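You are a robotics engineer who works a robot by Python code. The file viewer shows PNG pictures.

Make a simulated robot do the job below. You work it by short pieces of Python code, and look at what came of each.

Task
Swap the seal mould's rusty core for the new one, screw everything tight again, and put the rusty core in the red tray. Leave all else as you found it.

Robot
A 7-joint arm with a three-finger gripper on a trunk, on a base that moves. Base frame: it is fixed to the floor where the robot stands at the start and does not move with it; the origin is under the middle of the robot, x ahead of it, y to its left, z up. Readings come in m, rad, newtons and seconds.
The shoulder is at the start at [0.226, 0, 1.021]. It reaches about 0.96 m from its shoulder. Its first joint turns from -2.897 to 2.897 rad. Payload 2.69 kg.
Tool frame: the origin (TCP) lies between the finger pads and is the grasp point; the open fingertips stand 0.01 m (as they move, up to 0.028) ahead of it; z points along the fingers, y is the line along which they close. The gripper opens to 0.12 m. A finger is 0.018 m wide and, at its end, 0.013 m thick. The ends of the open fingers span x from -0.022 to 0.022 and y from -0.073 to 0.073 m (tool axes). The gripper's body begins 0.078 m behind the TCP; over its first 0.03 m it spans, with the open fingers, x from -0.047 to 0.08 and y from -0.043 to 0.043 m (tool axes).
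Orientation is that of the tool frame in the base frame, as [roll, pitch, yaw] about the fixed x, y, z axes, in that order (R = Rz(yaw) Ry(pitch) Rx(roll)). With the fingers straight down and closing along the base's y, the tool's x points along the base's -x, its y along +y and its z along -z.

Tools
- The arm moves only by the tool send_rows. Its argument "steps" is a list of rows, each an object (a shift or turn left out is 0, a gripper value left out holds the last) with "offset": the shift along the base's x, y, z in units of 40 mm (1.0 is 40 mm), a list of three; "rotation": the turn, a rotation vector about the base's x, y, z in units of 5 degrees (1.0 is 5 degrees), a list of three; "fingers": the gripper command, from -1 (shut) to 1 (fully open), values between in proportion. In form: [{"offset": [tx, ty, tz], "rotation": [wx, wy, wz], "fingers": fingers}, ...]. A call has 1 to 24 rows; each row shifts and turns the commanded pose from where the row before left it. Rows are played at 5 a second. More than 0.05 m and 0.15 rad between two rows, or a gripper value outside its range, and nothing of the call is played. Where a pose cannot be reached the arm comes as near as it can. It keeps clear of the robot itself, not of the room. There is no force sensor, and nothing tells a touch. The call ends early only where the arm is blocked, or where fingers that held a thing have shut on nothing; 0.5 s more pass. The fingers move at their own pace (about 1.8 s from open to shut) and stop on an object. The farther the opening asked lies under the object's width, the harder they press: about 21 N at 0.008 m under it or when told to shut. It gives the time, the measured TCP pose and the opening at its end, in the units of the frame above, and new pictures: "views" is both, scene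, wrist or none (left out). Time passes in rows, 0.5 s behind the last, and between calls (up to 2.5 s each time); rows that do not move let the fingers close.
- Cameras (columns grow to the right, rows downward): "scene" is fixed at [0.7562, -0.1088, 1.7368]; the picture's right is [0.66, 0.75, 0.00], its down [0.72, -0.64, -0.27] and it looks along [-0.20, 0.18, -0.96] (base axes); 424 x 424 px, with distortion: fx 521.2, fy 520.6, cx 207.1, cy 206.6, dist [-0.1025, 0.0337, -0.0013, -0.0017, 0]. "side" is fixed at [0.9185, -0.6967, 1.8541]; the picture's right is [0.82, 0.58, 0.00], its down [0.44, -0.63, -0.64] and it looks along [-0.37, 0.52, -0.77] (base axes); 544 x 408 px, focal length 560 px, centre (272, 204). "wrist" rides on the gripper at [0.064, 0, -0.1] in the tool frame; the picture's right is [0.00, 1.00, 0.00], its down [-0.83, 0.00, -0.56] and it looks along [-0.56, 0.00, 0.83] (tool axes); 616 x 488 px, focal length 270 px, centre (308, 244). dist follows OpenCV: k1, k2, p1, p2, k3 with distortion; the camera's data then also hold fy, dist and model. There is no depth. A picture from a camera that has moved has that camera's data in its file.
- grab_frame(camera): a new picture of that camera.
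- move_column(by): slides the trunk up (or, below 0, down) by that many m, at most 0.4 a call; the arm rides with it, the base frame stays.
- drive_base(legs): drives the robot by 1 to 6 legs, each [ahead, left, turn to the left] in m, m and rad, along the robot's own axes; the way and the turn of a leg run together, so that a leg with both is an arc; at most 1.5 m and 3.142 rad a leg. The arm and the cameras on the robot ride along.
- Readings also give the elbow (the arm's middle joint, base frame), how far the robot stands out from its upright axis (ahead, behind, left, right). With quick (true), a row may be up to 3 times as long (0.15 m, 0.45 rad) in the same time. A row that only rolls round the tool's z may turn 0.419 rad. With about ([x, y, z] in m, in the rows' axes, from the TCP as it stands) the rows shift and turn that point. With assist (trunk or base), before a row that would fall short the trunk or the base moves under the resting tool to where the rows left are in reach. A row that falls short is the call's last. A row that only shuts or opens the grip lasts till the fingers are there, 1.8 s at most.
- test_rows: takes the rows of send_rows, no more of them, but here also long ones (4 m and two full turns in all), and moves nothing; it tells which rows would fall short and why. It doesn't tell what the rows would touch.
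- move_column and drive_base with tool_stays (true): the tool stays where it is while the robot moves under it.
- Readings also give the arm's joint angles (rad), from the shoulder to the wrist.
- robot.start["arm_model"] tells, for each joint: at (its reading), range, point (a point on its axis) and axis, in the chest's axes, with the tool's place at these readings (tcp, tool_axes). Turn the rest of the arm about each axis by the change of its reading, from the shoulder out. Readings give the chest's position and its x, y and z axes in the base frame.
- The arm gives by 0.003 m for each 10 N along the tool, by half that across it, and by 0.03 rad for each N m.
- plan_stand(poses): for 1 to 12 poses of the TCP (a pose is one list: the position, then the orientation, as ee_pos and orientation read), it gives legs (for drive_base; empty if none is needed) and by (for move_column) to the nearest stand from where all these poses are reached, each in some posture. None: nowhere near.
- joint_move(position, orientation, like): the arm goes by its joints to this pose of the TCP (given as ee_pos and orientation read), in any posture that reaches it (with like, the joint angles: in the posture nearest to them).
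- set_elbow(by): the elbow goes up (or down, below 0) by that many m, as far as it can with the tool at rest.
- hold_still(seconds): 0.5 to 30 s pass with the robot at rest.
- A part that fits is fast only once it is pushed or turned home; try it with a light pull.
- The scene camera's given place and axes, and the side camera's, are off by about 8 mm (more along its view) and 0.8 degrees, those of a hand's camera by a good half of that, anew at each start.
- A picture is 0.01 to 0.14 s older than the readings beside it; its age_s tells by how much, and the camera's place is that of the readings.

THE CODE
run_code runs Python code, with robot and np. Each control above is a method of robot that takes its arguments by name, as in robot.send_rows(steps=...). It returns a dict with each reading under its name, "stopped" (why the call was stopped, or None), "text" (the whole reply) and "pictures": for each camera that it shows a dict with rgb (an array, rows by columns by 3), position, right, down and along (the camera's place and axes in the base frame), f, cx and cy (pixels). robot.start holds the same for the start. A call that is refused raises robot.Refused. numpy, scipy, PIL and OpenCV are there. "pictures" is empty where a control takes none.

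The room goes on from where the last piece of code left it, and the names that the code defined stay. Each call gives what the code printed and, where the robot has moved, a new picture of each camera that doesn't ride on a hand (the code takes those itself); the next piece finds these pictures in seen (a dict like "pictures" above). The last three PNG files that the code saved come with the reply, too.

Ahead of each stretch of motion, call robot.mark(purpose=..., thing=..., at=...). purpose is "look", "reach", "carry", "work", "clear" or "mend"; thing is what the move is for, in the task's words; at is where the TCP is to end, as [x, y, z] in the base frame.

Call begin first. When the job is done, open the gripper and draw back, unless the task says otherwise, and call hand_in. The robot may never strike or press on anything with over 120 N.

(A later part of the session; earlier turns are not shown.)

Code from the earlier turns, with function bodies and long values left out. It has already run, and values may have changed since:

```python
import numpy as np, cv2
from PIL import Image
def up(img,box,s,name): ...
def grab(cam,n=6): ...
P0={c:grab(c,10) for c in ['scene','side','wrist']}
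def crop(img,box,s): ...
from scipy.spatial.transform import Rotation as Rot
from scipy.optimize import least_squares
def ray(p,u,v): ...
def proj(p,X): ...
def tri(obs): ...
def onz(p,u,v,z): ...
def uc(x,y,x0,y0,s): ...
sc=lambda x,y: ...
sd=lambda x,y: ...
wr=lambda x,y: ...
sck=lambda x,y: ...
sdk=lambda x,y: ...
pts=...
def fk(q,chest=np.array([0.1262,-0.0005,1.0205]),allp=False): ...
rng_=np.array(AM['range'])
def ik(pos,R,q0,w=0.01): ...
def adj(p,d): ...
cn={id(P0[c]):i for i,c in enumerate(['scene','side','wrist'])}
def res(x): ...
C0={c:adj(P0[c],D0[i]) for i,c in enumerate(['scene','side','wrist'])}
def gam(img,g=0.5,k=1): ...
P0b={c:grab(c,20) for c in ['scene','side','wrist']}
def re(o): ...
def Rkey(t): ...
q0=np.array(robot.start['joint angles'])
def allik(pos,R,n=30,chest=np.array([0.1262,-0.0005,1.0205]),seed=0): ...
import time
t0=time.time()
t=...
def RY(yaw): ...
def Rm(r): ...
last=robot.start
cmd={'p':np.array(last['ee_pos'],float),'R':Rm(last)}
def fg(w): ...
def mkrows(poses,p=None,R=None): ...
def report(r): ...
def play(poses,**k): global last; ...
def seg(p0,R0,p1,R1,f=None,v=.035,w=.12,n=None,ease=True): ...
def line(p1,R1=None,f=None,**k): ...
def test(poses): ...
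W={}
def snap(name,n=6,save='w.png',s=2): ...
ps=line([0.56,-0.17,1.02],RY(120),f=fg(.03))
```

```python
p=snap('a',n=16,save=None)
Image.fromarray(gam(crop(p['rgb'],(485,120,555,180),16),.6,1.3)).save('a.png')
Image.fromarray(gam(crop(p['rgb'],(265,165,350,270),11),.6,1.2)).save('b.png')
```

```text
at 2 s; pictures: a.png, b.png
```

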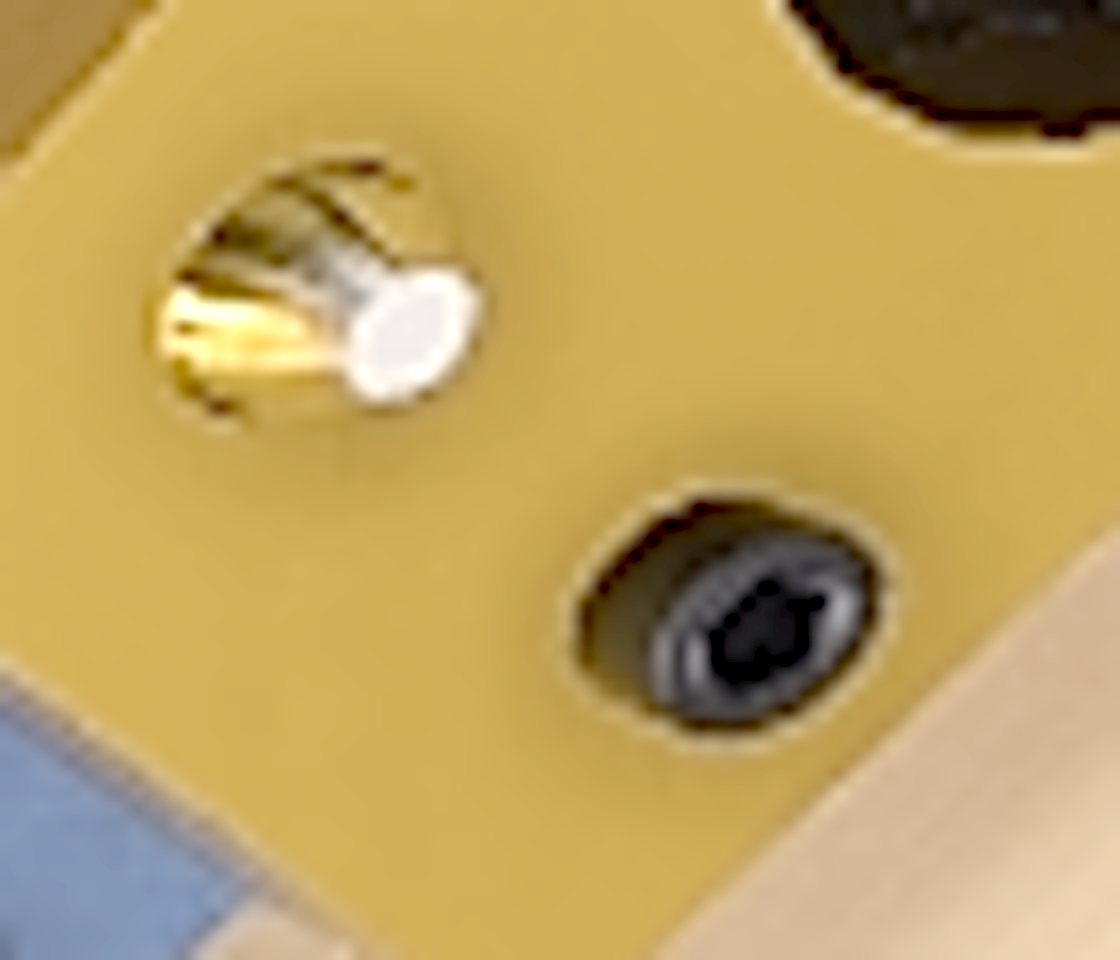

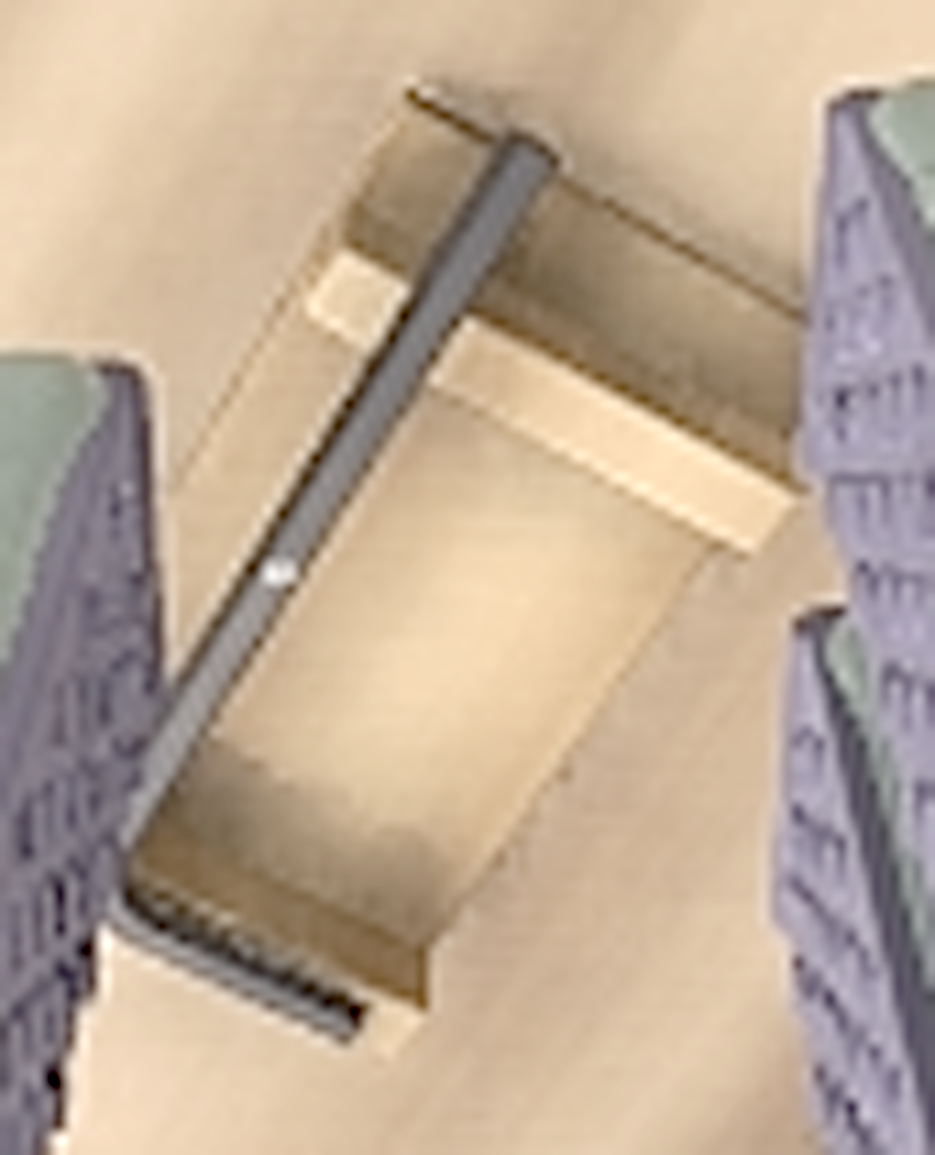

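```python
robot.mark(purpose='look',thing="seal mould's screws",at=[0.65,-0.08,0.978])
ps=line([0.65,-0.08,0.978],RY(0),w=.14)
if test(ps):
    play(ps);p=snap('b',n=16,save='a.png')
```

```text
every row is in reach
t 6.2 stop None p [ 0.6501 -0.0816  0.9785] err mm [ 0.1 -1.6  0.5] rot err deg [-0.21  0.34  0.29] w 0.0304 q [-0.82  1.83  1.24  1.91 -1.94 -1.78  1.96]
at 6 s; pictures: scene, side, a.png
```

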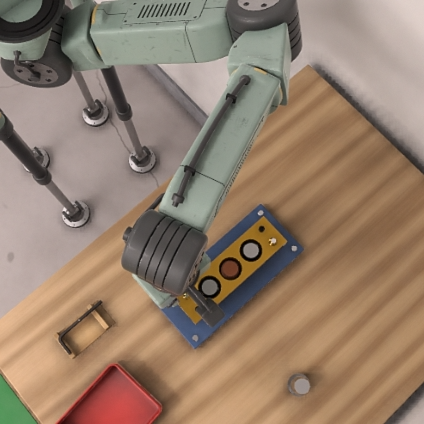

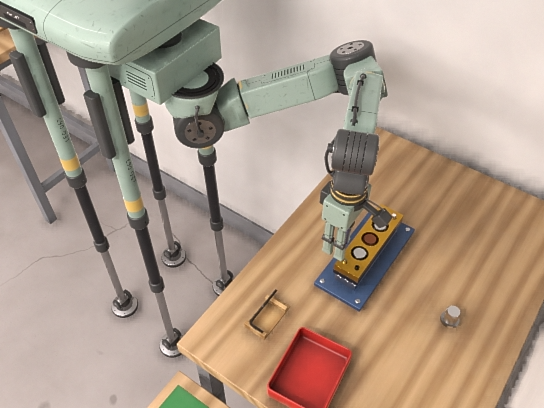

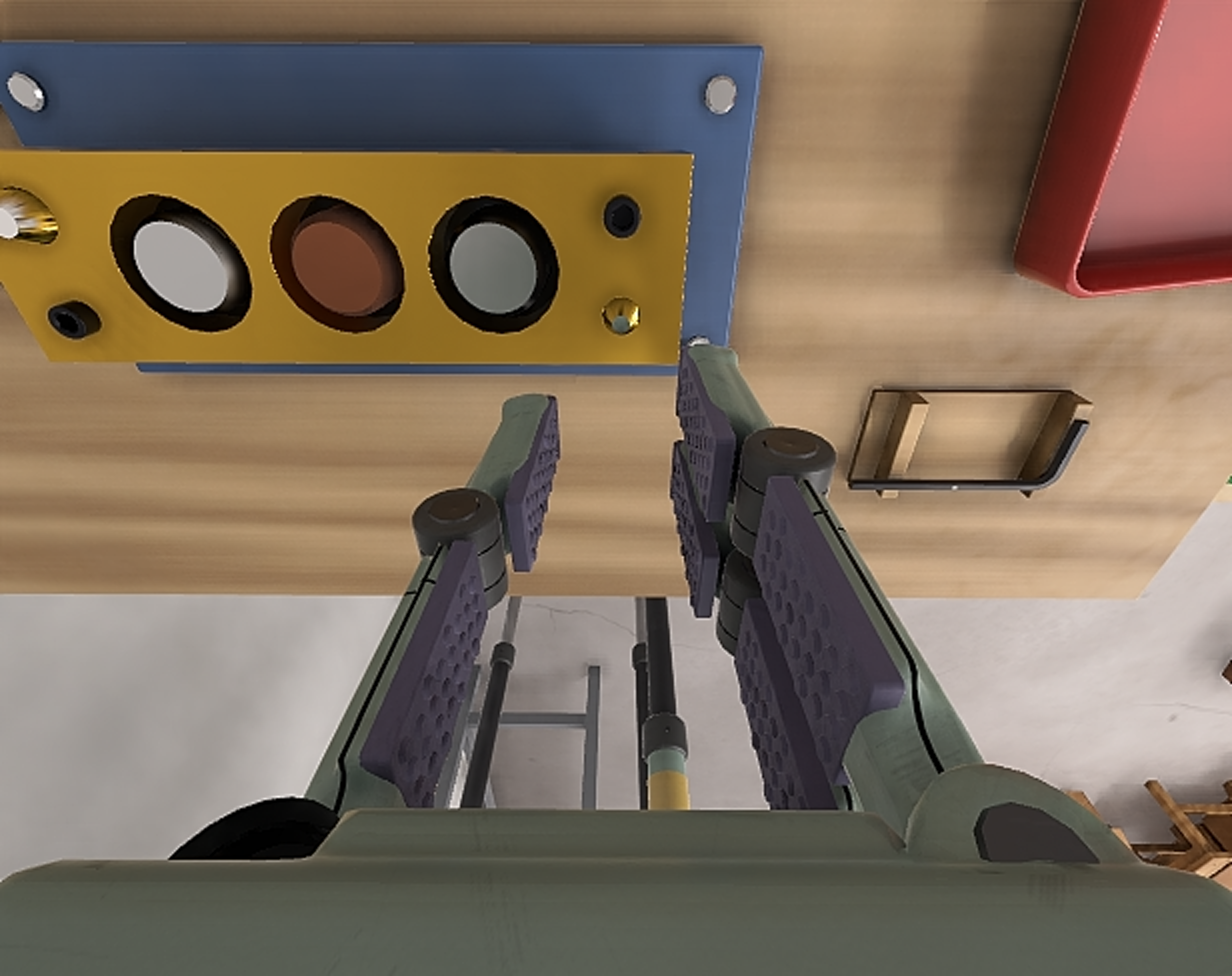

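```python
p=W['b']
t=[gam(crop(p['rgb'],(u-16,v-16,u+16,v+16),20),.6,3) for u,v in [(311,108),(37,160)]]
Image.fromarray(np.hstack(t)).save('a.png')
Image.fromarray(gam(crop(p['rgb'],(415,180,555,260),10),.6,1.2)).save('b.png')
Image.fromarray(gam(crop(p['rgb'],(40,85,290,175),6),.55,1.8)).save('c.png')
```

```text
at 6 s; pictures: a.png, b.png, c.png
```

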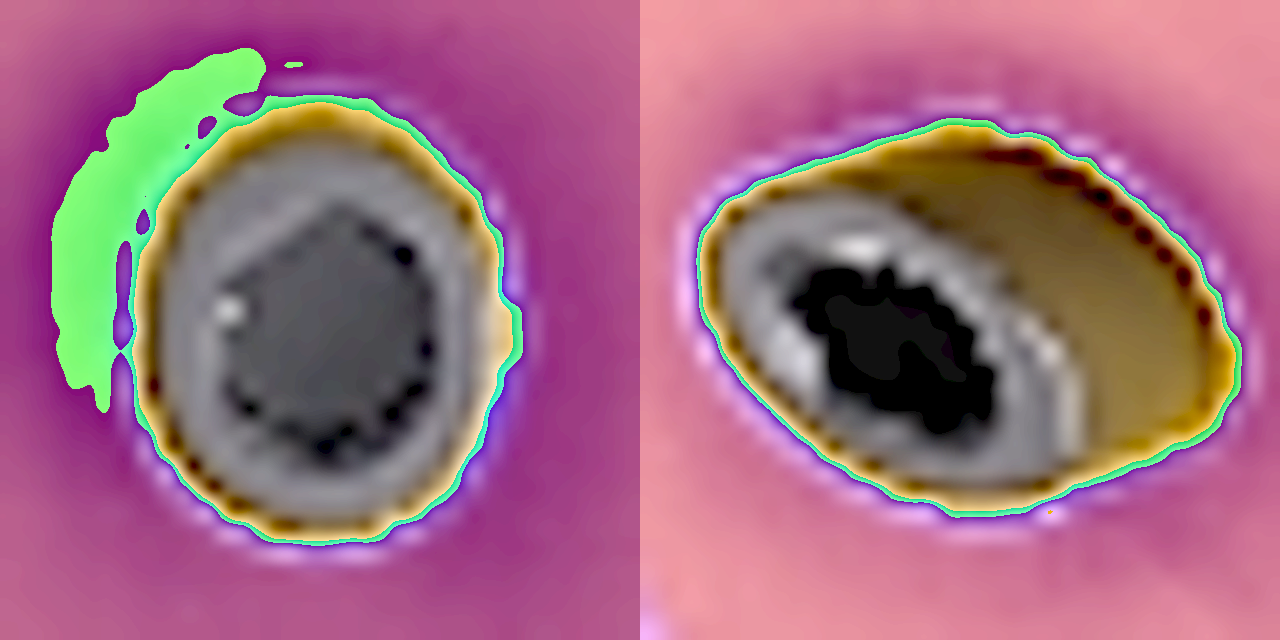

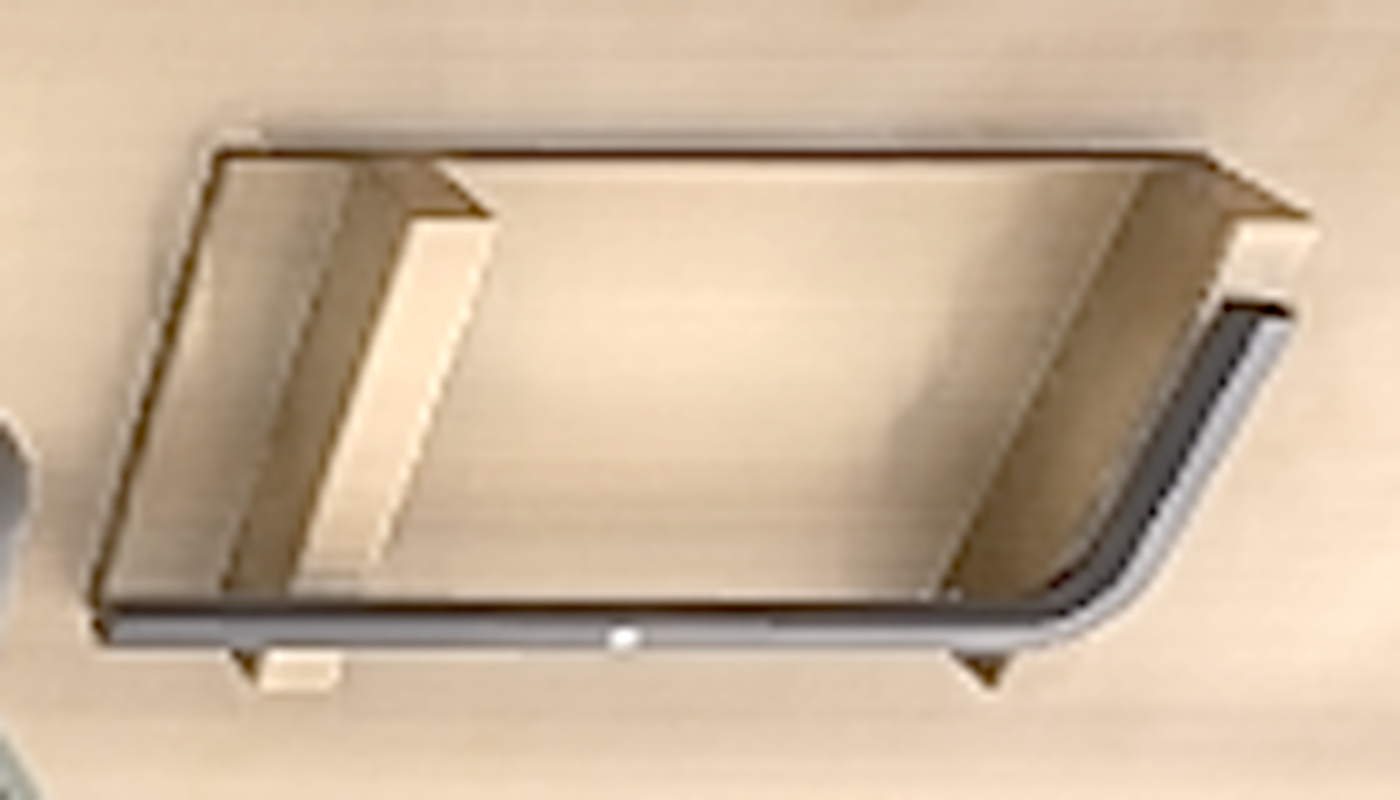

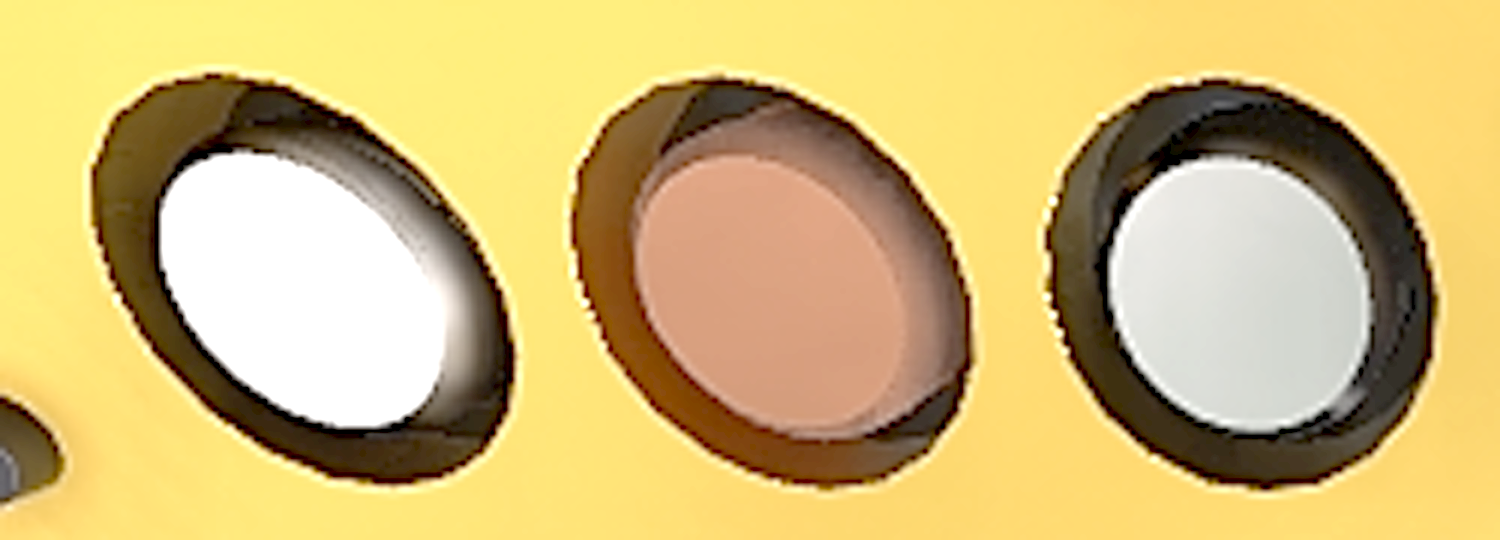

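```python
def gam(img,g=0.5,k=1): return (255*np.clip(float(k)*img.astype(float)/255.,0,1)**g).astype(np.uint8)
for k,p in W.items():
    C=np.stack([p['right'],p['down'],p['along']],1)
    print(k,p['R'].T@(p['position']-p['ee']),Rot.from_matrix(p['R'].T@C).as_rotvec())
tHE0=np.mean([p['R'].T@(p['position']-p['ee']) for p in W.values()],0)
RHE0=Rot.from_matrix([p['R'].T@np.stack([p['right'],p['down'],p['along']],1) for p in W.values()]).mean().as_matrix()
OBS=[]
for k in pts:
    for p,u,v in pts[k]:
        if k not in('keybend',): OBS.append((['scene','side','s'][cn[id(p)]],k,u,v,.6))
def add(view,d,x0=0,y0=0,s=2,sg=.6):
    for k,(x,y) in d.items(): OBS.append((view,k,*uc(x,y,x0,y0,s),sg))
add('a',{'Y_nr':(937,300),'Y_fr':(1040,372),'B_nr':(794,288),'B_fr':(958,397),'bolt_nr':(833,278),'bolt_fr':(961,368),'coreR':(1128,196)})
add('a',{'screwR':(768,632),'pinR':(411,335)},485,120,16,.4)
add('a',{'dot':(279,571),'keyend':(533,148),'keytip':(355,1025),'railL_nl':(343,250),'railL_nr':(302,305),'railL_fl':(800,497),'railL_fr':(748,556),'railR_fl':(428,1010),'railR_fr':(390,1058),'floor_nl':(408,100)},265,165,11,.5)
add('b',{'Y_fr':(692,154),'Y_nr':(679,365),'Y_nl':(48,361),'B_fr':(763,47),'bolt_fr':(721,95),'B_nl':(137,371),'coreR':(492,268),'coreM':(336,268),'coreL':(181,266),'pinR':(621,324)})
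add('b',{'screwR':(322,328)},295,92,20,.4);add('b',{'screwL':(897-640,348)},21,144,20,.4)
add('b',{'dot':(624,637),'keyend':(100,622),'keytip':(1258,308),'railL_nl':(258,690),'railL_nr':(330,690),'railL_fl':(412,218),'railL_fr':(498,218),'railR_fl':(1238,220),'railR_fr':(1320,220),'floor_fl':(224,160),'railR_nl':(993,692)},415,180,10,.5)
add('scene',{'dot':(273,241)},45,290,8);add('side',{'dot':(917-640,251)},228,275,8);OBS.append(('s','dot',*wr(913,710)[1:],.6))
def wcam(ee,R,he):
    C=R@RHE0@Rot.from_rotvec(he[3:6]).as_matrix()
    return {'position':ee+R@(tHE0+he[:3]),'right':C[:,0],'down':C[:,1],'along':C[:,2],'f':269.9,'cx':307.5,'cy':243.5}
names=sorted({o[1] for o in OBS});views=['s','a','b']
def cams_of(x):
    cams={'scene':adj(P0['scene'],x[:6]),'side':adj(P0['side'],x[6:12])}
    for i,v in enumerate(views):
        d=x[18+6*i:24+6*i];cams[v]=wcam(W[v]['ee']+d[:3],Rot.from_rotvec(d[3:]).as_matrix()@W[v]['R'],x[12:18])
    return cams
n0=18+6*len(views)
def res(x):
    cams=cams_of(x);X=dict(zip(names,x[n0:].reshape(-1,3)));r=[]
    for vw,k,u,v,sg in OBS:r+=list((proj(cams[vw],X[k])[0]-[u,v])/sg)
    s=np.array([.006,.006,.012,.01,.01,.01])
    r+=list(x[:6]/s)+list(x[6:12]/s)+list(x[12:18]/[.004,.004,.006,.006,.006,.006])
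    r+=list(x[18:n0]/np.tile([.0005]*3+[.002]*3,len(views)))
    for g in [['Y_nr','Y_fr','Y_nl','Y_fl'],['B_nr','B_fr','B_nl','B_fl'],['coreR','coreM','coreL'],['screwR','screwL'],['keyend','keytip'],[k for k in names if k.startswith('rail')]]:
        z=np.array([X[k][2] for k in g]);r+=list((z-z.mean())/.0002)
    return np.array(r)
c0=cams_of(np.zeros(n0))
def init(k):
    o=[(c0[a[0]],a[2],a[3]) for a in OBS if a[1]==k]
    return tri(o)[0] if len(o)>1 else onz(*o[0],.85)
r=least_squares(res,np.r_[np.zeros(n0),np.concatenate([init(k) for k in names])],loss='soft_l1',x_scale=.001);print(r.cost,len(r.fun));print(r.x[:n0].reshape(-1,6))
sig=np.sqrt(np.diag(np.linalg.pinv(r.jac.T@r.jac)));print(sig[12:18])
XX=dict(zip(names,r.x[n0:].reshape(-1,3)));CAM=cams_of(r.x);HE=r.x[12:18]
for k,s in zip(names,sig[n0:].reshape(-1,3)):print(k,XX[k],s)
```

```text
s [ 0.0639 -0.0007 -0.1004] [-0.4629 -0.4609  1.5154]
a [ 0.0657  0.0012 -0.1015] [-0.4641 -0.4605  1.5186]
b [ 0.0651 -0.0014 -0.1003] [-0.4604 -0.4649  1.5198]
17.44455081672266 250
[[-0.0049  0.0031  0.0016 -0.0016 -0.0012  0.0003]
 [ 0.0013 -0.0017  0.0045  0.013   0.0024 -0.0027]
 [ 0.001   0.0007 -0.0009  0.0018 -0.0056  0.0002]
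 [-0.     -0.0001 -0.     -0.0004  0.0003  0.0003]
 [ 0.0001  0.0001  0.0001 -0.0004 -0.0001  0.0001]
 [-0.      0.     -0.     -0.0002 -0.0002 -0.0007]]
[0.0009 0.0009 0.0051 0.0023 0.0026 0.0031]
B_fl [0.7365 0.1219 0.8613] [0.0016 0.0023 0.0057]
B_fr [ 0.7367 -0.1272  0.8613] [0.0009 0.0008 0.0057]
B_nl [0.6282 0.1225 0.8613] [0.0013 0.0021 0.0057]
B_nr [ 0.6288 -0.1272  0.8613] [0.0007 0.0007 0.0057]
Y_fl [0.7103 0.0947 0.919 ] [0.0015 0.0021 0.0055]
Y_fr [ 0.7102 -0.1005  0.9189] [0.0008 0.0008 0.0055]
Y_nl [0.6545 0.0951 0.9189] [0.0011 0.0019 0.0055]
Y_nr [ 0.6542 -0.1012  0.919 ] [0.0006 0.0007 0.0055]
bolt_fr [ 0.7241 -0.1149  0.865 ] [0.0009 0.0008 0.0057]
bolt_nr [ 0.64   -0.1148  0.8646] [0.0008 0.0007 0.0057]
coreL [0.6826 0.0414 0.9186] [0.001  0.0016 0.0055]
coreM [ 0.6822 -0.0023  0.9187] [0.0009 0.0013 0.0055]
coreR [ 0.6823 -0.0464  0.9186] [0.0008 0.001  0.0055]
dot [ 0.5772 -0.2386  0.872 ] [0.0006 0.0007 0.0056]
floor_fl [ 0.6087 -0.2074  0.8357] [0.0018 0.002  0.0018]
floor_nl [ 0.6242 -0.3182  0.4749] [0.002  0.0023 0.0008]
keyend [ 0.5771 -0.1913  0.8697] [0.0006 0.0006 0.0056]
keytip [ 0.6101 -0.2832  0.8697] [0.0007 0.0009 0.0056]
newtop [ 0.8925 -0.0399  0.8879] [0.002  0.0018 0.0062]
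pinL [0.6955 0.0771 0.9283] [0.0014 0.0023 0.0064]
pinR [ 0.6692 -0.083   0.9267] [0.0007 0.0007 0.0055]
railL_fl [ 0.617  -0.2093  0.8664] [0.0006 0.0007 0.0056]
railL_fr [ 0.6167 -0.2169  0.8663] [0.0006 0.0007 0.0056]
railL_nl [ 0.5676 -0.2097  0.8664] [0.0007 0.0007 0.0056]
railL_nr [ 0.5672 -0.2165  0.8663] [0.0007 0.0008 0.0056]
railR_fl [ 0.617  -0.2804  0.8663] [0.0007 0.001  0.0056]
railR_fr [ 0.6168 -0.2877  0.8663] [0.0007 0.0011 0.0056]
railR_nl [ 0.5672 -0.2809  0.8663] [0.0009 0.0011 0.0056]
screwL [0.6681 0.0774 0.9236] [0.0011 0.0018 0.0055]
screwR [ 0.6964 -0.0829  0.9236] [0.0007 0.0008 0.0055]
at 6 s; pictures: none, as the robot has not moved
```

```python
def zat(cam,X,uv):
    r=least_squares(lambda z:proj(cam,[X[0],X[1],z[0]])[0]-uv,[.85]);return r.x[0]-X[2],r.fun
print(zat(CAM['b'],XX['railL_fl'],uc(358,165,415,180,10)),zat(CAM['b'],XX['railL_fr'],uc(437,163,415,180,10)),zat(CAM['b'],XX['railR_fr'],uc(1200,150,415,180,10)),zat(CAM['a'],XX['railR_fl'],uc(430,950,265,165,11)),zat(CAM['a'],XX['railL_nl'],uc(350,205,265,165,11)))
a=np.hstack([gam(crop(W['s']['rgb'],(130,200,200,290),9),.7),gam(crop(W['s']['rgb'],(415,180,495,270),9),.7)])
Image.fromarray(a).save('a.png')
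Image.fromarray(gam(crop(W['b']['rgb'],(200,160,425,330),6),.7)).save('b.png')
```

```text
(np.float64(-0.010746452933095063), array([ 0.0202, -0.0213])) (np.float64(-0.01185621909504897), array([-0.0417,  0.0465])) (np.float64(-0.014972334698675316), array([-0.0693,  0.1176])) (np.float64(-0.011749986915940758), array([0.0117, 0.0004])) (np.float64(-0.011024002238864905), array([-0.4242, -0.0501]))
at 6 s; pictures: a.png, b.png
```

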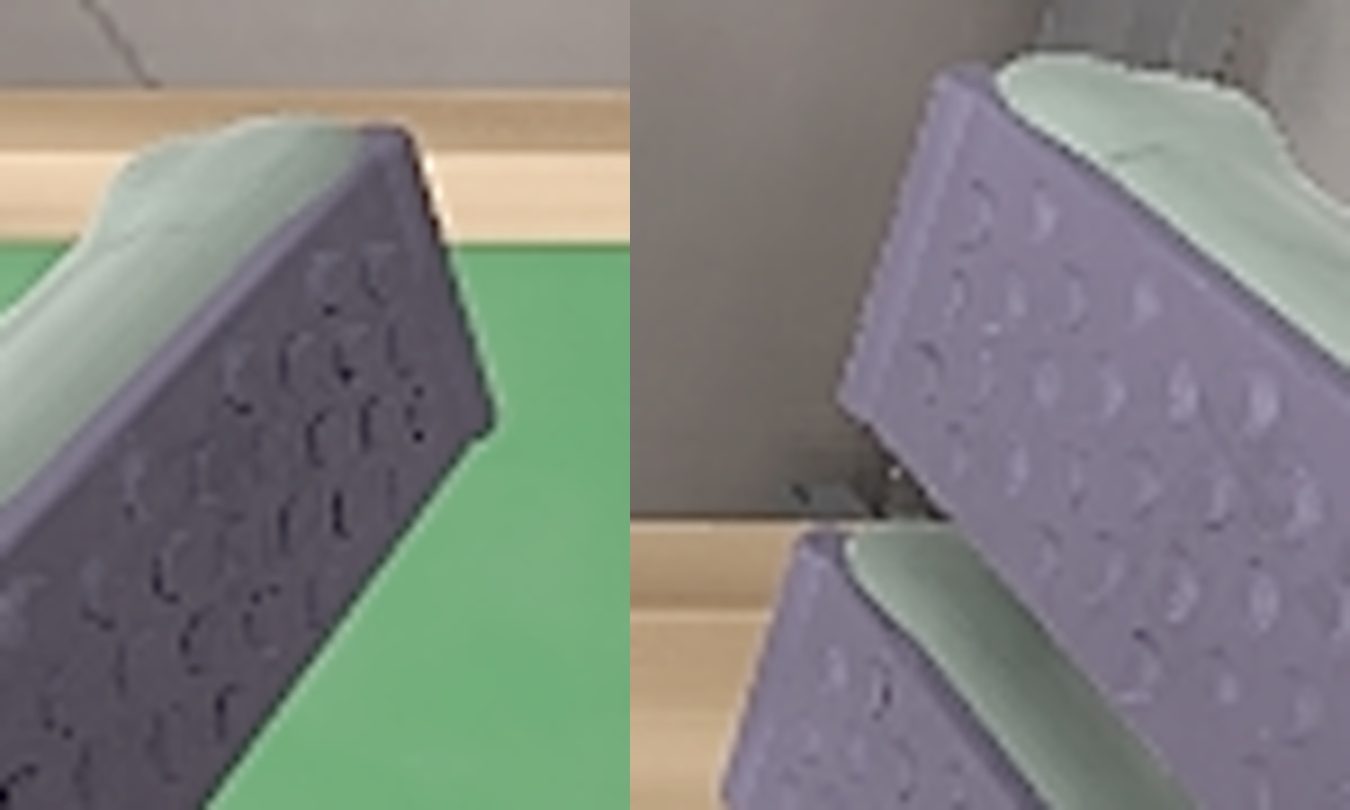

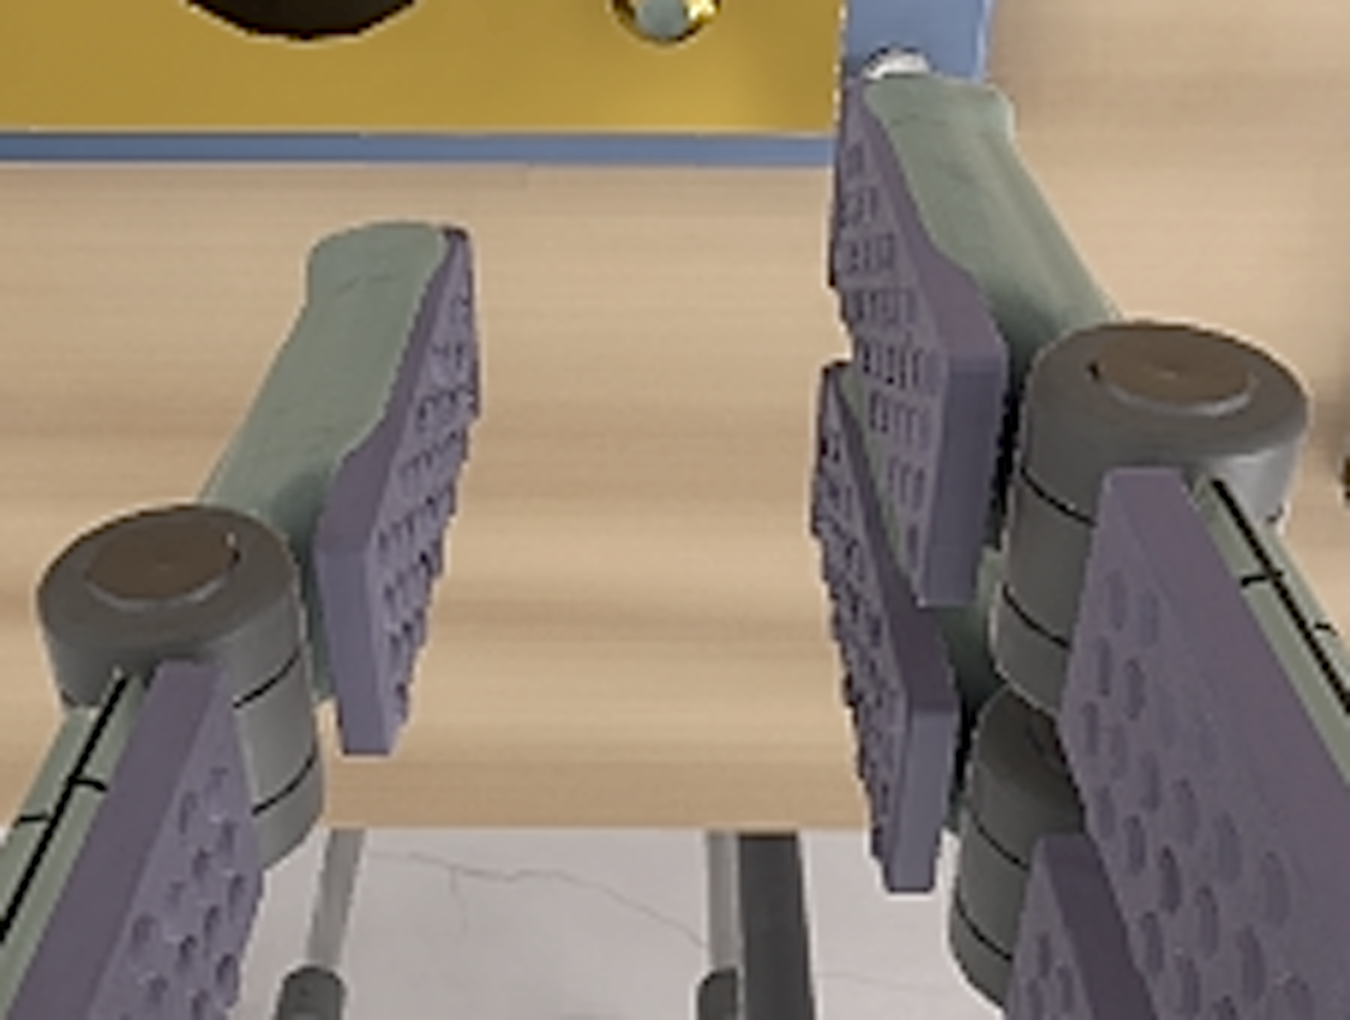

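```python
TC=wcam(np.zeros(3),np.eye(3),HE)
def ony(p,u,v,y):
    o,d=ray(p,u,v);return o+d*(y-o[1])/d[1]
PADS=[(.1201,-1,.009,uc(410,130,130,200,9)),(.1201,-1,-.009,uc(500,420,130,200,9)),(.1201,1,.022,uc(937-630,72,415,180,9)),(.1201,1,.004,uc(835-630,402,415,180,9)),(.1201,1,-.004,uc(798-630,533,415,180,9)),(.1201,1,-.022,uc(718-630,798,415,180,9)),
(.0304,-1,.009,uc(470,228,200,160,6)),(.0304,-1,-.009,uc(482,412,200,160,6)),(.0304,1,.022,uc(846,78,200,160,6)),(.0304,1,.004,uc(829,280,200,160,6)),(.0304,1,-.004,uc(822,365,200,160,6)),(.0304,1,-.022,uc(810,527,200,160,6))]
for w_,s_,x_,uv in PADS:print(w_,x_,ony(TC,*uv,s_*w_/2))
print('pad back',ony(TC,*uc(365,552,200,160,6),-.0152),ony(TC,*uc(390,752,200,160,6),-.0152),ony(TC,*uc(948,365,200,160,6),.0152),ony(TC,*uc(888,888,200,160,6),.0152))
print(TC)
```

```text
0.1201 0.009 [ 0.0093 -0.06    0.0071]
0.1201 -0.009 [-0.0085 -0.06    0.0072]
0.1201 0.022 [0.0219 0.06   0.0076]
0.1201 0.004 [0.0039 0.06   0.0077]
0.1201 -0.004 [-0.0039  0.06    0.0074]
0.1201 -0.022 [-0.0219  0.06    0.0073]
0.0304 0.009 [ 0.0095 -0.0152  0.0248]
0.0304 -0.009 [-0.0084 -0.0152  0.0247]
0.0304 0.022 [0.0236 0.0152 0.0213]
0.0304 0.004 [0.0053 0.0152 0.0235]
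0.0304 -0.004 [-0.0034  0.0152  0.0244]
0.0304 -0.022 [-0.0214  0.0152  0.0253]
pad back [ 0.0152 -0.0152 -0.0304] [ 0.0005 -0.0152 -0.0301] [ 0.0264  0.0152 -0.0298] [-0.0109  0.0152 -0.0301]
{'position': array([ 0.0659,  0.0004, -0.1016]), 'right': array([-0.0005,  1.    ,  0.0052]), 'down': array([-0.8317,  0.0025, -0.5551]), 'along': array([-0.5552, -0.0045,  0.8317]), 'f': 269.9, 'cx': 307.5, 'cy': 243.5}
at 6 s; pictures: none, as the robot has not moved
```

```python
HE=HE.copy();HE[2]+=.002
for k in XX:XX[k]=XX[k]-[0,0,.002]
for k in CAM:CAM[k]['position']=CAM[k]['position']-[0,0,.002]
TC=wcam(np.zeros(3),np.eye(3),HE)
for t in [0,5,10]:
    R=Rkey(np.radians(t));p=np.array([.577,-.243,.8677])-R[:,2]*.015
    for q2 in [1.3,1.5,1.7,1.9,2.1]:
        q=np.array([-.4,q2,1.2,2,-2,-1.6,3.1])
        def f(x):
            pp,Q=fk(x);return np.r_[(pp-p)*5,Rot.from_matrix(Q@R.T).as_rotvec(),x[1]-q2]
        q=least_squares(f,q).x;print(t,q.round(2),fk(q,allp=True)[2][3])
    test(line(p,R))
print(last['text'])
```

```text
0 [-0.3   1.3   1.11  2.04 -1.52 -2.1   3.05] [0.5713 0.0714 0.9393]
0 [-0.38  1.5   1.26  2.04 -1.65 -1.88  3.05] [0.5731 0.1008 1.0058]
0 [-0.43  1.7   1.39  2.04 -1.77 -1.68  3.08] [0.5646 0.1157 1.0733]
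0 [-0.45  1.9   1.5   2.04 -1.89 -1.48  3.13] [0.5471 0.1169 1.1391]
0 [-0.46  2.1   1.63  2.04 -2.03 -1.3   3.21] [0.5217 0.1048 1.2005]
would fall short: row 15 (row 15: joint 6, 7 at its end (1 is at the shoulder); short by 0.006 m and 0.035 rad; another posture of the arm reaches the last pose; with assist the robot looks for a place from which the rows are in reach)
5 [-0.3   1.3   1.12  2.1  -1.45 -2.1   3.03] [0.5712 0.0714 0.939 ]
5 [-0.38  1.5   1.26  2.1  -1.58 -1.89  3.01] [0.5732 0.1007 1.0058]
5 [-0.43  1.7   1.38  2.1  -1.69 -1.68  3.03] [0.5645 0.116  1.0736]
5 [-0.46  1.9   1.49  2.1  -1.81 -1.48  3.06] [0.5465 0.1179 1.1397]
5 [-0.46  2.1   1.6   2.1  -1.94 -1.29  3.13] [0.5204 0.1071 1.2014]
every row is in reach
10 [-0.3   1.3   1.13  2.16 -1.38 -2.11  3.01] [0.5712 0.0709 0.9386]
10 [-0.37  1.5   1.26  2.16 -1.5  -1.9   2.98] [0.5734 0.0997 1.0057]
10 [-0.43  1.7   1.37  2.16 -1.62 -1.69  2.98] [0.5648 0.1151 1.0738]
10 [-0.46  1.9   1.47  2.16 -1.72 -1.49  3.  ] [0.5465 0.1176 1.1401]
10 [-0.47  2.1   1.58  2.16 -1.84 -1.3   3.04] [0.5198 0.1077 1.202 ]
every row is in reach
time_s: 6.2
ee_pos: [0.6501, -0.0816, 0.9785]
orientation: [3.138, 0.006, 0.005]
width: 0.0304
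joint angles: [-0.817, 1.833, 1.237, 1.908, -1.941, -1.785, 1.963]
elbow: [0.4856, 0.2291, 1.1226]
joints allow a turn about the tool's z of: [1.047, -5.061]
trunk travel left (down, up): [-0.598, 0.015]
robot x, y, heading: [-0.0011, 0.0005, 0.001]
stands out: [0.738, 0.306, 0.306, 0.306]
chest position: [0.1263, -0.0004, 1.0214]
chest axes: [[1.0, 0.0, 0.0001], [0.0, 1.0, 0.0], [-0.0001, 0.0, 1.0]]
at 6 s; pictures: scene, side
```

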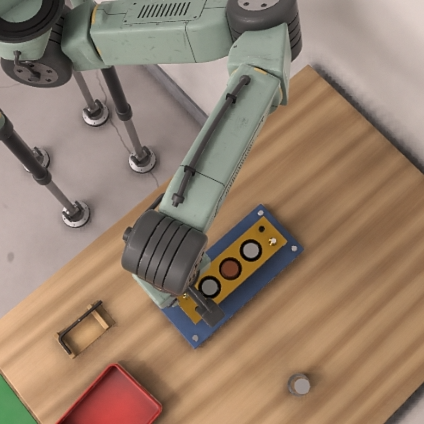

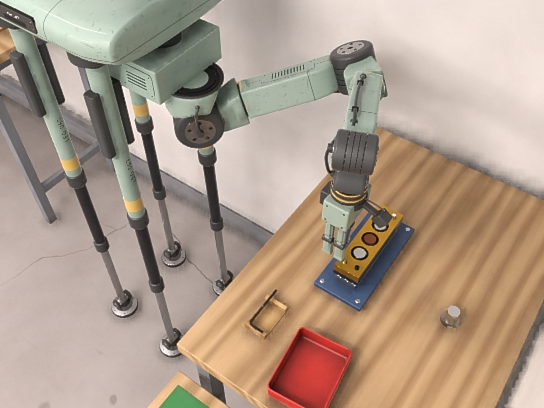

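```python
print('wall',onz(CAM['scene'],160,70,0),onz(CAM['scene'],210,125,0))
for b in [(.09,-.05),(.1,-.05)]:
  for yaw,p in [(-90,[.577,-.243,.883]),(-90,[.577,-.243,.93]),(-80,[.668,.118,.965]),(0,[.627,.077,.965]),(180,[.8925,-.04,.89])]:
    for q2 in [1.7,2.0]:
        R=RY(yaw);pp_=np.array(p)-[b[0],b[1],0]
        def f(x):
            pp,Q=fk(x);return np.r_[(pp-pp_)*5,Rot.from_matrix(Q@R.T).as_rotvec(),x[1]-q2]
        q=least_squares(f,np.array([-.4,q2,1.2,2,-2,-1.6,1.7-np.radians(yaw)])).x;print(b,yaw,q.round(2),fk(q,allp=True)[2][3]+[b[0],b[1],0])
```

```text
wall [-0.1262  0.4304  0.    ] [0.1673 0.4199 0.    ]
(0.09, -0.05) -90 [-0.57  1.7   1.31  2.36 -1.85 -1.66  2.89] [0.6348 0.1116 1.076 ]
(0.09, -0.05) -90 [-0.63  2.    1.41  2.36 -1.98 -1.37  2.99] [0.599  0.1135 1.1753]
(0.09, -0.05) -90 [-0.54  1.7   1.17  2.31 -1.94 -1.77  2.87] [0.638  0.1033 1.0806]
(0.09, -0.05) -90 [-0.65  2.    1.28  2.31 -2.08 -1.48  3.01] [0.5939 0.118  1.1796]
(0.09, -0.05) -80 [-1.48  1.7   1.14  2.07 -1.9  -1.88  3.88] [0.3792 0.3004 1.0814]
(0.09, -0.05) -80 [-1.6   2.    1.3   2.07 -2.07 -1.58  4.01] [0.3422 0.2737 1.1788]
(0.09, -0.05) 0 [-1.51  1.7   1.09  2.23 -1.98 -1.86  2.33] [0.369  0.3018 1.0832]
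(0.09, -0.05) 0 [-1.65  2.    1.21  2.23 -2.12 -1.57  2.48] [0.3237 0.2732 1.1816]
(0.09, -0.05) 180 [-0.75  1.7   1.44  1.45 -1.68 -1.71 -0.72] [0.6008 0.1669 1.0713]
(0.09, -0.05) 180 [-0.74  2.    1.79  1.45 -2.03 -1.42 -0.63] [0.5844 0.1457 1.1632]
(0.1, -0.05) -90 [-0.56  1.7   1.3   2.39 -1.86 -1.66  2.85] [0.6457 0.1096 1.0763]
(0.1, -0.05) -90 [-0.63  2.    1.4   2.39 -1.99 -1.37  2.96] [0.6092 0.1127 1.1757]
(0.1, -0.05) -90 [-0.53  1.7   1.16  2.33 -1.96 -1.77  2.84] [0.6489 0.1013 1.0809]
(0.1, -0.05) -90 [-0.65  2.    1.26  2.33 -2.09 -1.48  2.98] [0.604  0.1174 1.18  ]
(0.1, -0.05) -80 [-1.51  1.7   1.14  2.09 -1.91 -1.87  3.87] [0.38   0.3019 1.0817]
(0.1, -0.05) -80 [-1.63  2.    1.29  2.09 -2.08 -1.58  4.01] [0.3424 0.2741 1.1792]
(0.1, -0.05) 0 [-1.54  1.7   1.07  2.25 -2.   -1.86  2.33] [0.3698 0.303  1.0836]
(0.1, -0.05) 0 [-1.68  2.    1.19  2.25 -2.14 -1.57  2.49] [0.3236 0.2731 1.1822]
(0.1, -0.05) 180 [-0.77  1.7   1.44  1.5  -1.69 -1.71 -0.74] [0.6056 0.1735 1.0714]
(0.1, -0.05) 180 [-0.76  2.    1.77  1.5  -2.02 -1.42 -0.65] [0.5888 0.1527 1.1639]
at 6 s; pictures: none, as the robot has not moved
```

```python
robot.mark(purpose='reach',thing='hex key',at=[0.577,-0.243,0.883])
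last=robot.drive_base(legs=[[0.10,-0.06,0]],tool_stays=True);print(last['text'])
cmd['p']=np.array(last['ee_pos']);cmd['R']=Rm(last)
ps=line([.577,-.243,.915],RY(-90),f=fg(.02))
if test(ps):
    play(ps);p=snap('c',n=10,save='a.png');print(last['text'])
```

```text
time_s: 9.1
ee_pos: [0.6499, -0.0807, 0.9776]
orientation: [3.14, 0.001, 0.003]
width: 0.0304
joint angles: [-1.103, 1.775, 1.073, 2.238, -2.053, -1.813, 1.892]
elbow: [0.5109, 0.2392, 1.1115]
trunk travel left (down, up): [-0.598, 0.015]
robot x, y, heading: [0.0977, -0.0563, 0.002]
stands out: [0.638, 0.306, 0.362, 0.306]
chest position: [0.2258, -0.0592, 1.0213]
chest axes: [[1.0, 0.0001, -0.0001], [-0.0001, 1.0, 0.0], [0.0001, 0.0, 1.0]]
every row is in reach
t 12.6 stop None p [ 0.5765 -0.2436  0.9156] err mm [-0.5 -0.6  0.6] rot err deg [ 0.11  0.15 -0.07] w 0.0203 q [-0.59  1.73  1.21  2.37 -1.95 -1.7   2.88]
time_s: 12.6
ee_pos: [0.5765, -0.2436, 0.9156]
orientation: [3.139, 0.002, -1.572]
width: 0.0203
joint angles: [-0.586, 1.733, 1.206, 2.367, -1.95, -1.703, 2.88]
elbow: [0.6407, 0.1073, 1.091]
joints allow a turn about the tool's z of: [0.175, -5.934]
trunk travel left (down, up): [-0.598, 0.015]
robot x, y, heading: [0.0977, -0.0563, 0.002]
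stands out: [0.608, 0.306, 0.306, 0.306]
chest position: [0.2257, -0.0601, 1.0199]
chest axes: [[1.0, 0.0001, 0.0], [-0.0001, 1.0, -0.0001], [0.0, 0.0001, 1.0]]
at 13 s; pictures: scene, side, a.png
```

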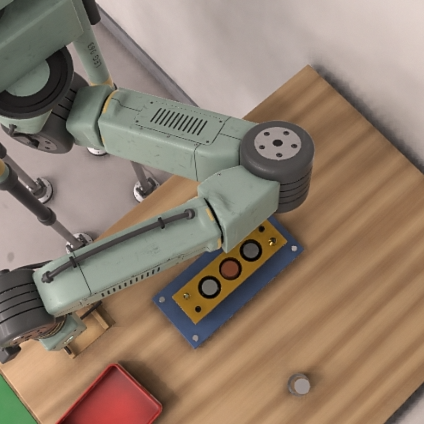

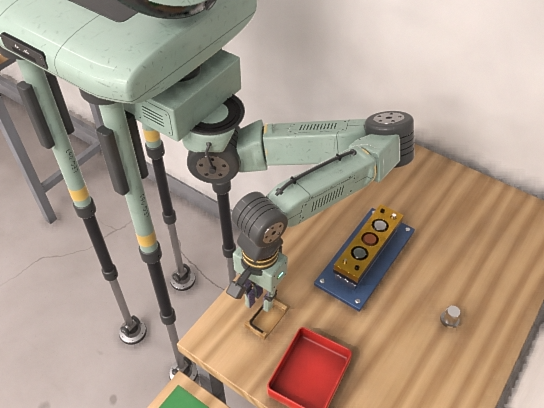

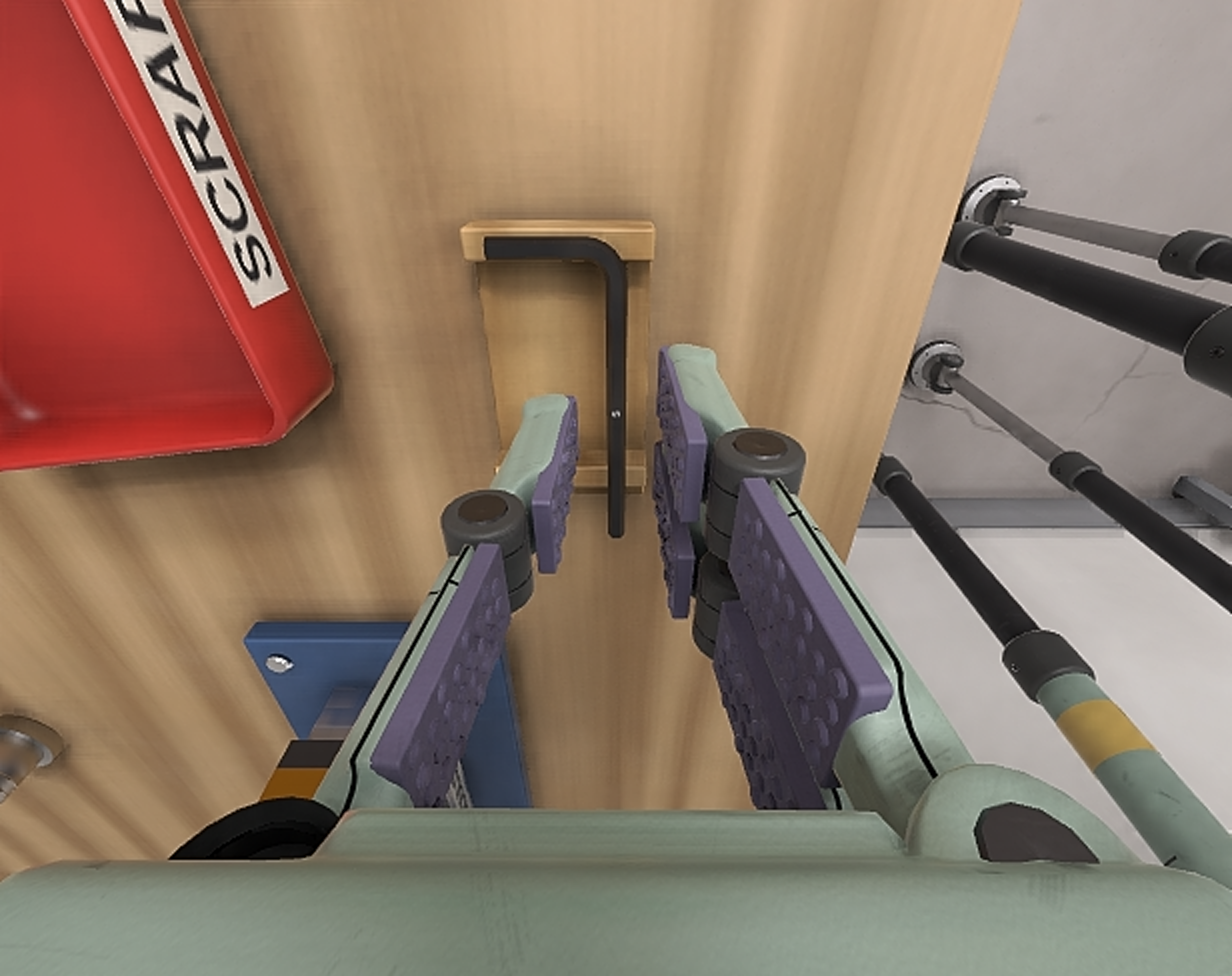

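```python
def cam_of(p,src='avg'):
    C=np.stack([p['right'],p['down'],p['along']],1)
    Rn=np.array([[0,-.83,-.56],[1,0,0],[0,-.56,.83]]);
    R2=C@RHE0.T;e2=p['position']-R2@tHE0
    R=Rot.from_matrix([R2,p['R'],p['cmd'][1]]).mean().as_matrix() if src=='avg' else Rot.from_matrix([R2,p['R']]).mean().as_matrix()
    return wcam((e2+p['ee'])/2,R,HE)
def overlay(p,cam,Xs,box,s,name=None,g=.7,k=1,lines=()):
    im=np.ascontiguousarray(gam(crop(p['rgb'],box,s),g,k))
    for X in Xs:
        u,v=(proj(cam,X)[0]-box[:2]+.5)*s-.5;cv2.drawMarker(im,(int(round(u)),int(round(v))),(0,255,0),cv2.MARKER_CROSS,8,1)
    for L in lines:
        uv=(proj(cam,L)-box[:2]+.5)*s-.5;cv2.polylines(im,[np.round(uv*16).astype(np.int32)],False,(0,255,255),1,cv2.LINE_AA,4)
    if name:Image.fromarray(im).save(name)
    return im
p=W['c'];overlay(p,cam_of(p),XX.values(),(210,95,370,280),6,'a.png');
```

```text
at 13 s; pictures: a.png
```

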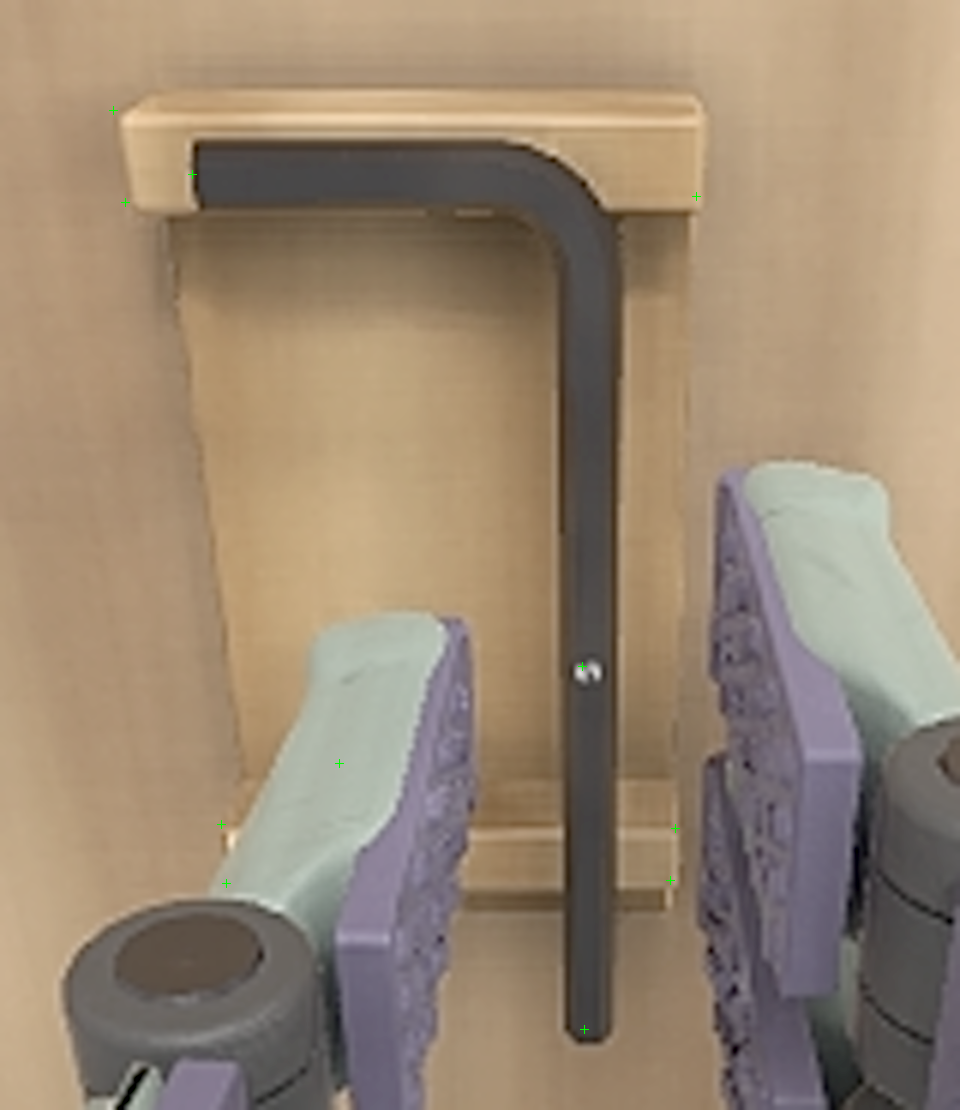

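```python
play(line([.5772,-.2418,.882],v=.015,f=fg(.02))+[(np.array([.5772,-.2418,.882]),RY(-90),-1)])
p=snap('g',n=6,save=None)
robot.mark(purpose='carry',thing='hex key',at=[0.60,-0.15,0.96])
play(line([.58,-.23,.925],v=.02))
p2=snap('h',n=6,save=None)
Image.fromarray(np.hstack([gam(crop(q['rgb'],(200,95,380,330),4),.7) for q in (p,p2)])).save('a.png')
```

```text
t 14.4 stop None p [ 0.5776 -0.2435  0.8829] err mm [ 0.4 -1.7  0.9] rot err deg [0.11 0.15 0.05] w 0.0056 q [-0.6   1.69  1.3   2.4  -1.86 -1.66  2.87]
t 15.7 stop None p [ 0.5811 -0.2298  0.9247] err mm [ 1.1  0.2 -0.3] rot err deg [0.11 0.15 0.05] w 0.0056 q [-0.63  1.74  1.18  2.37 -1.98 -1.72  2.91]
at 16 s; pictures: scene, side, a.png
```

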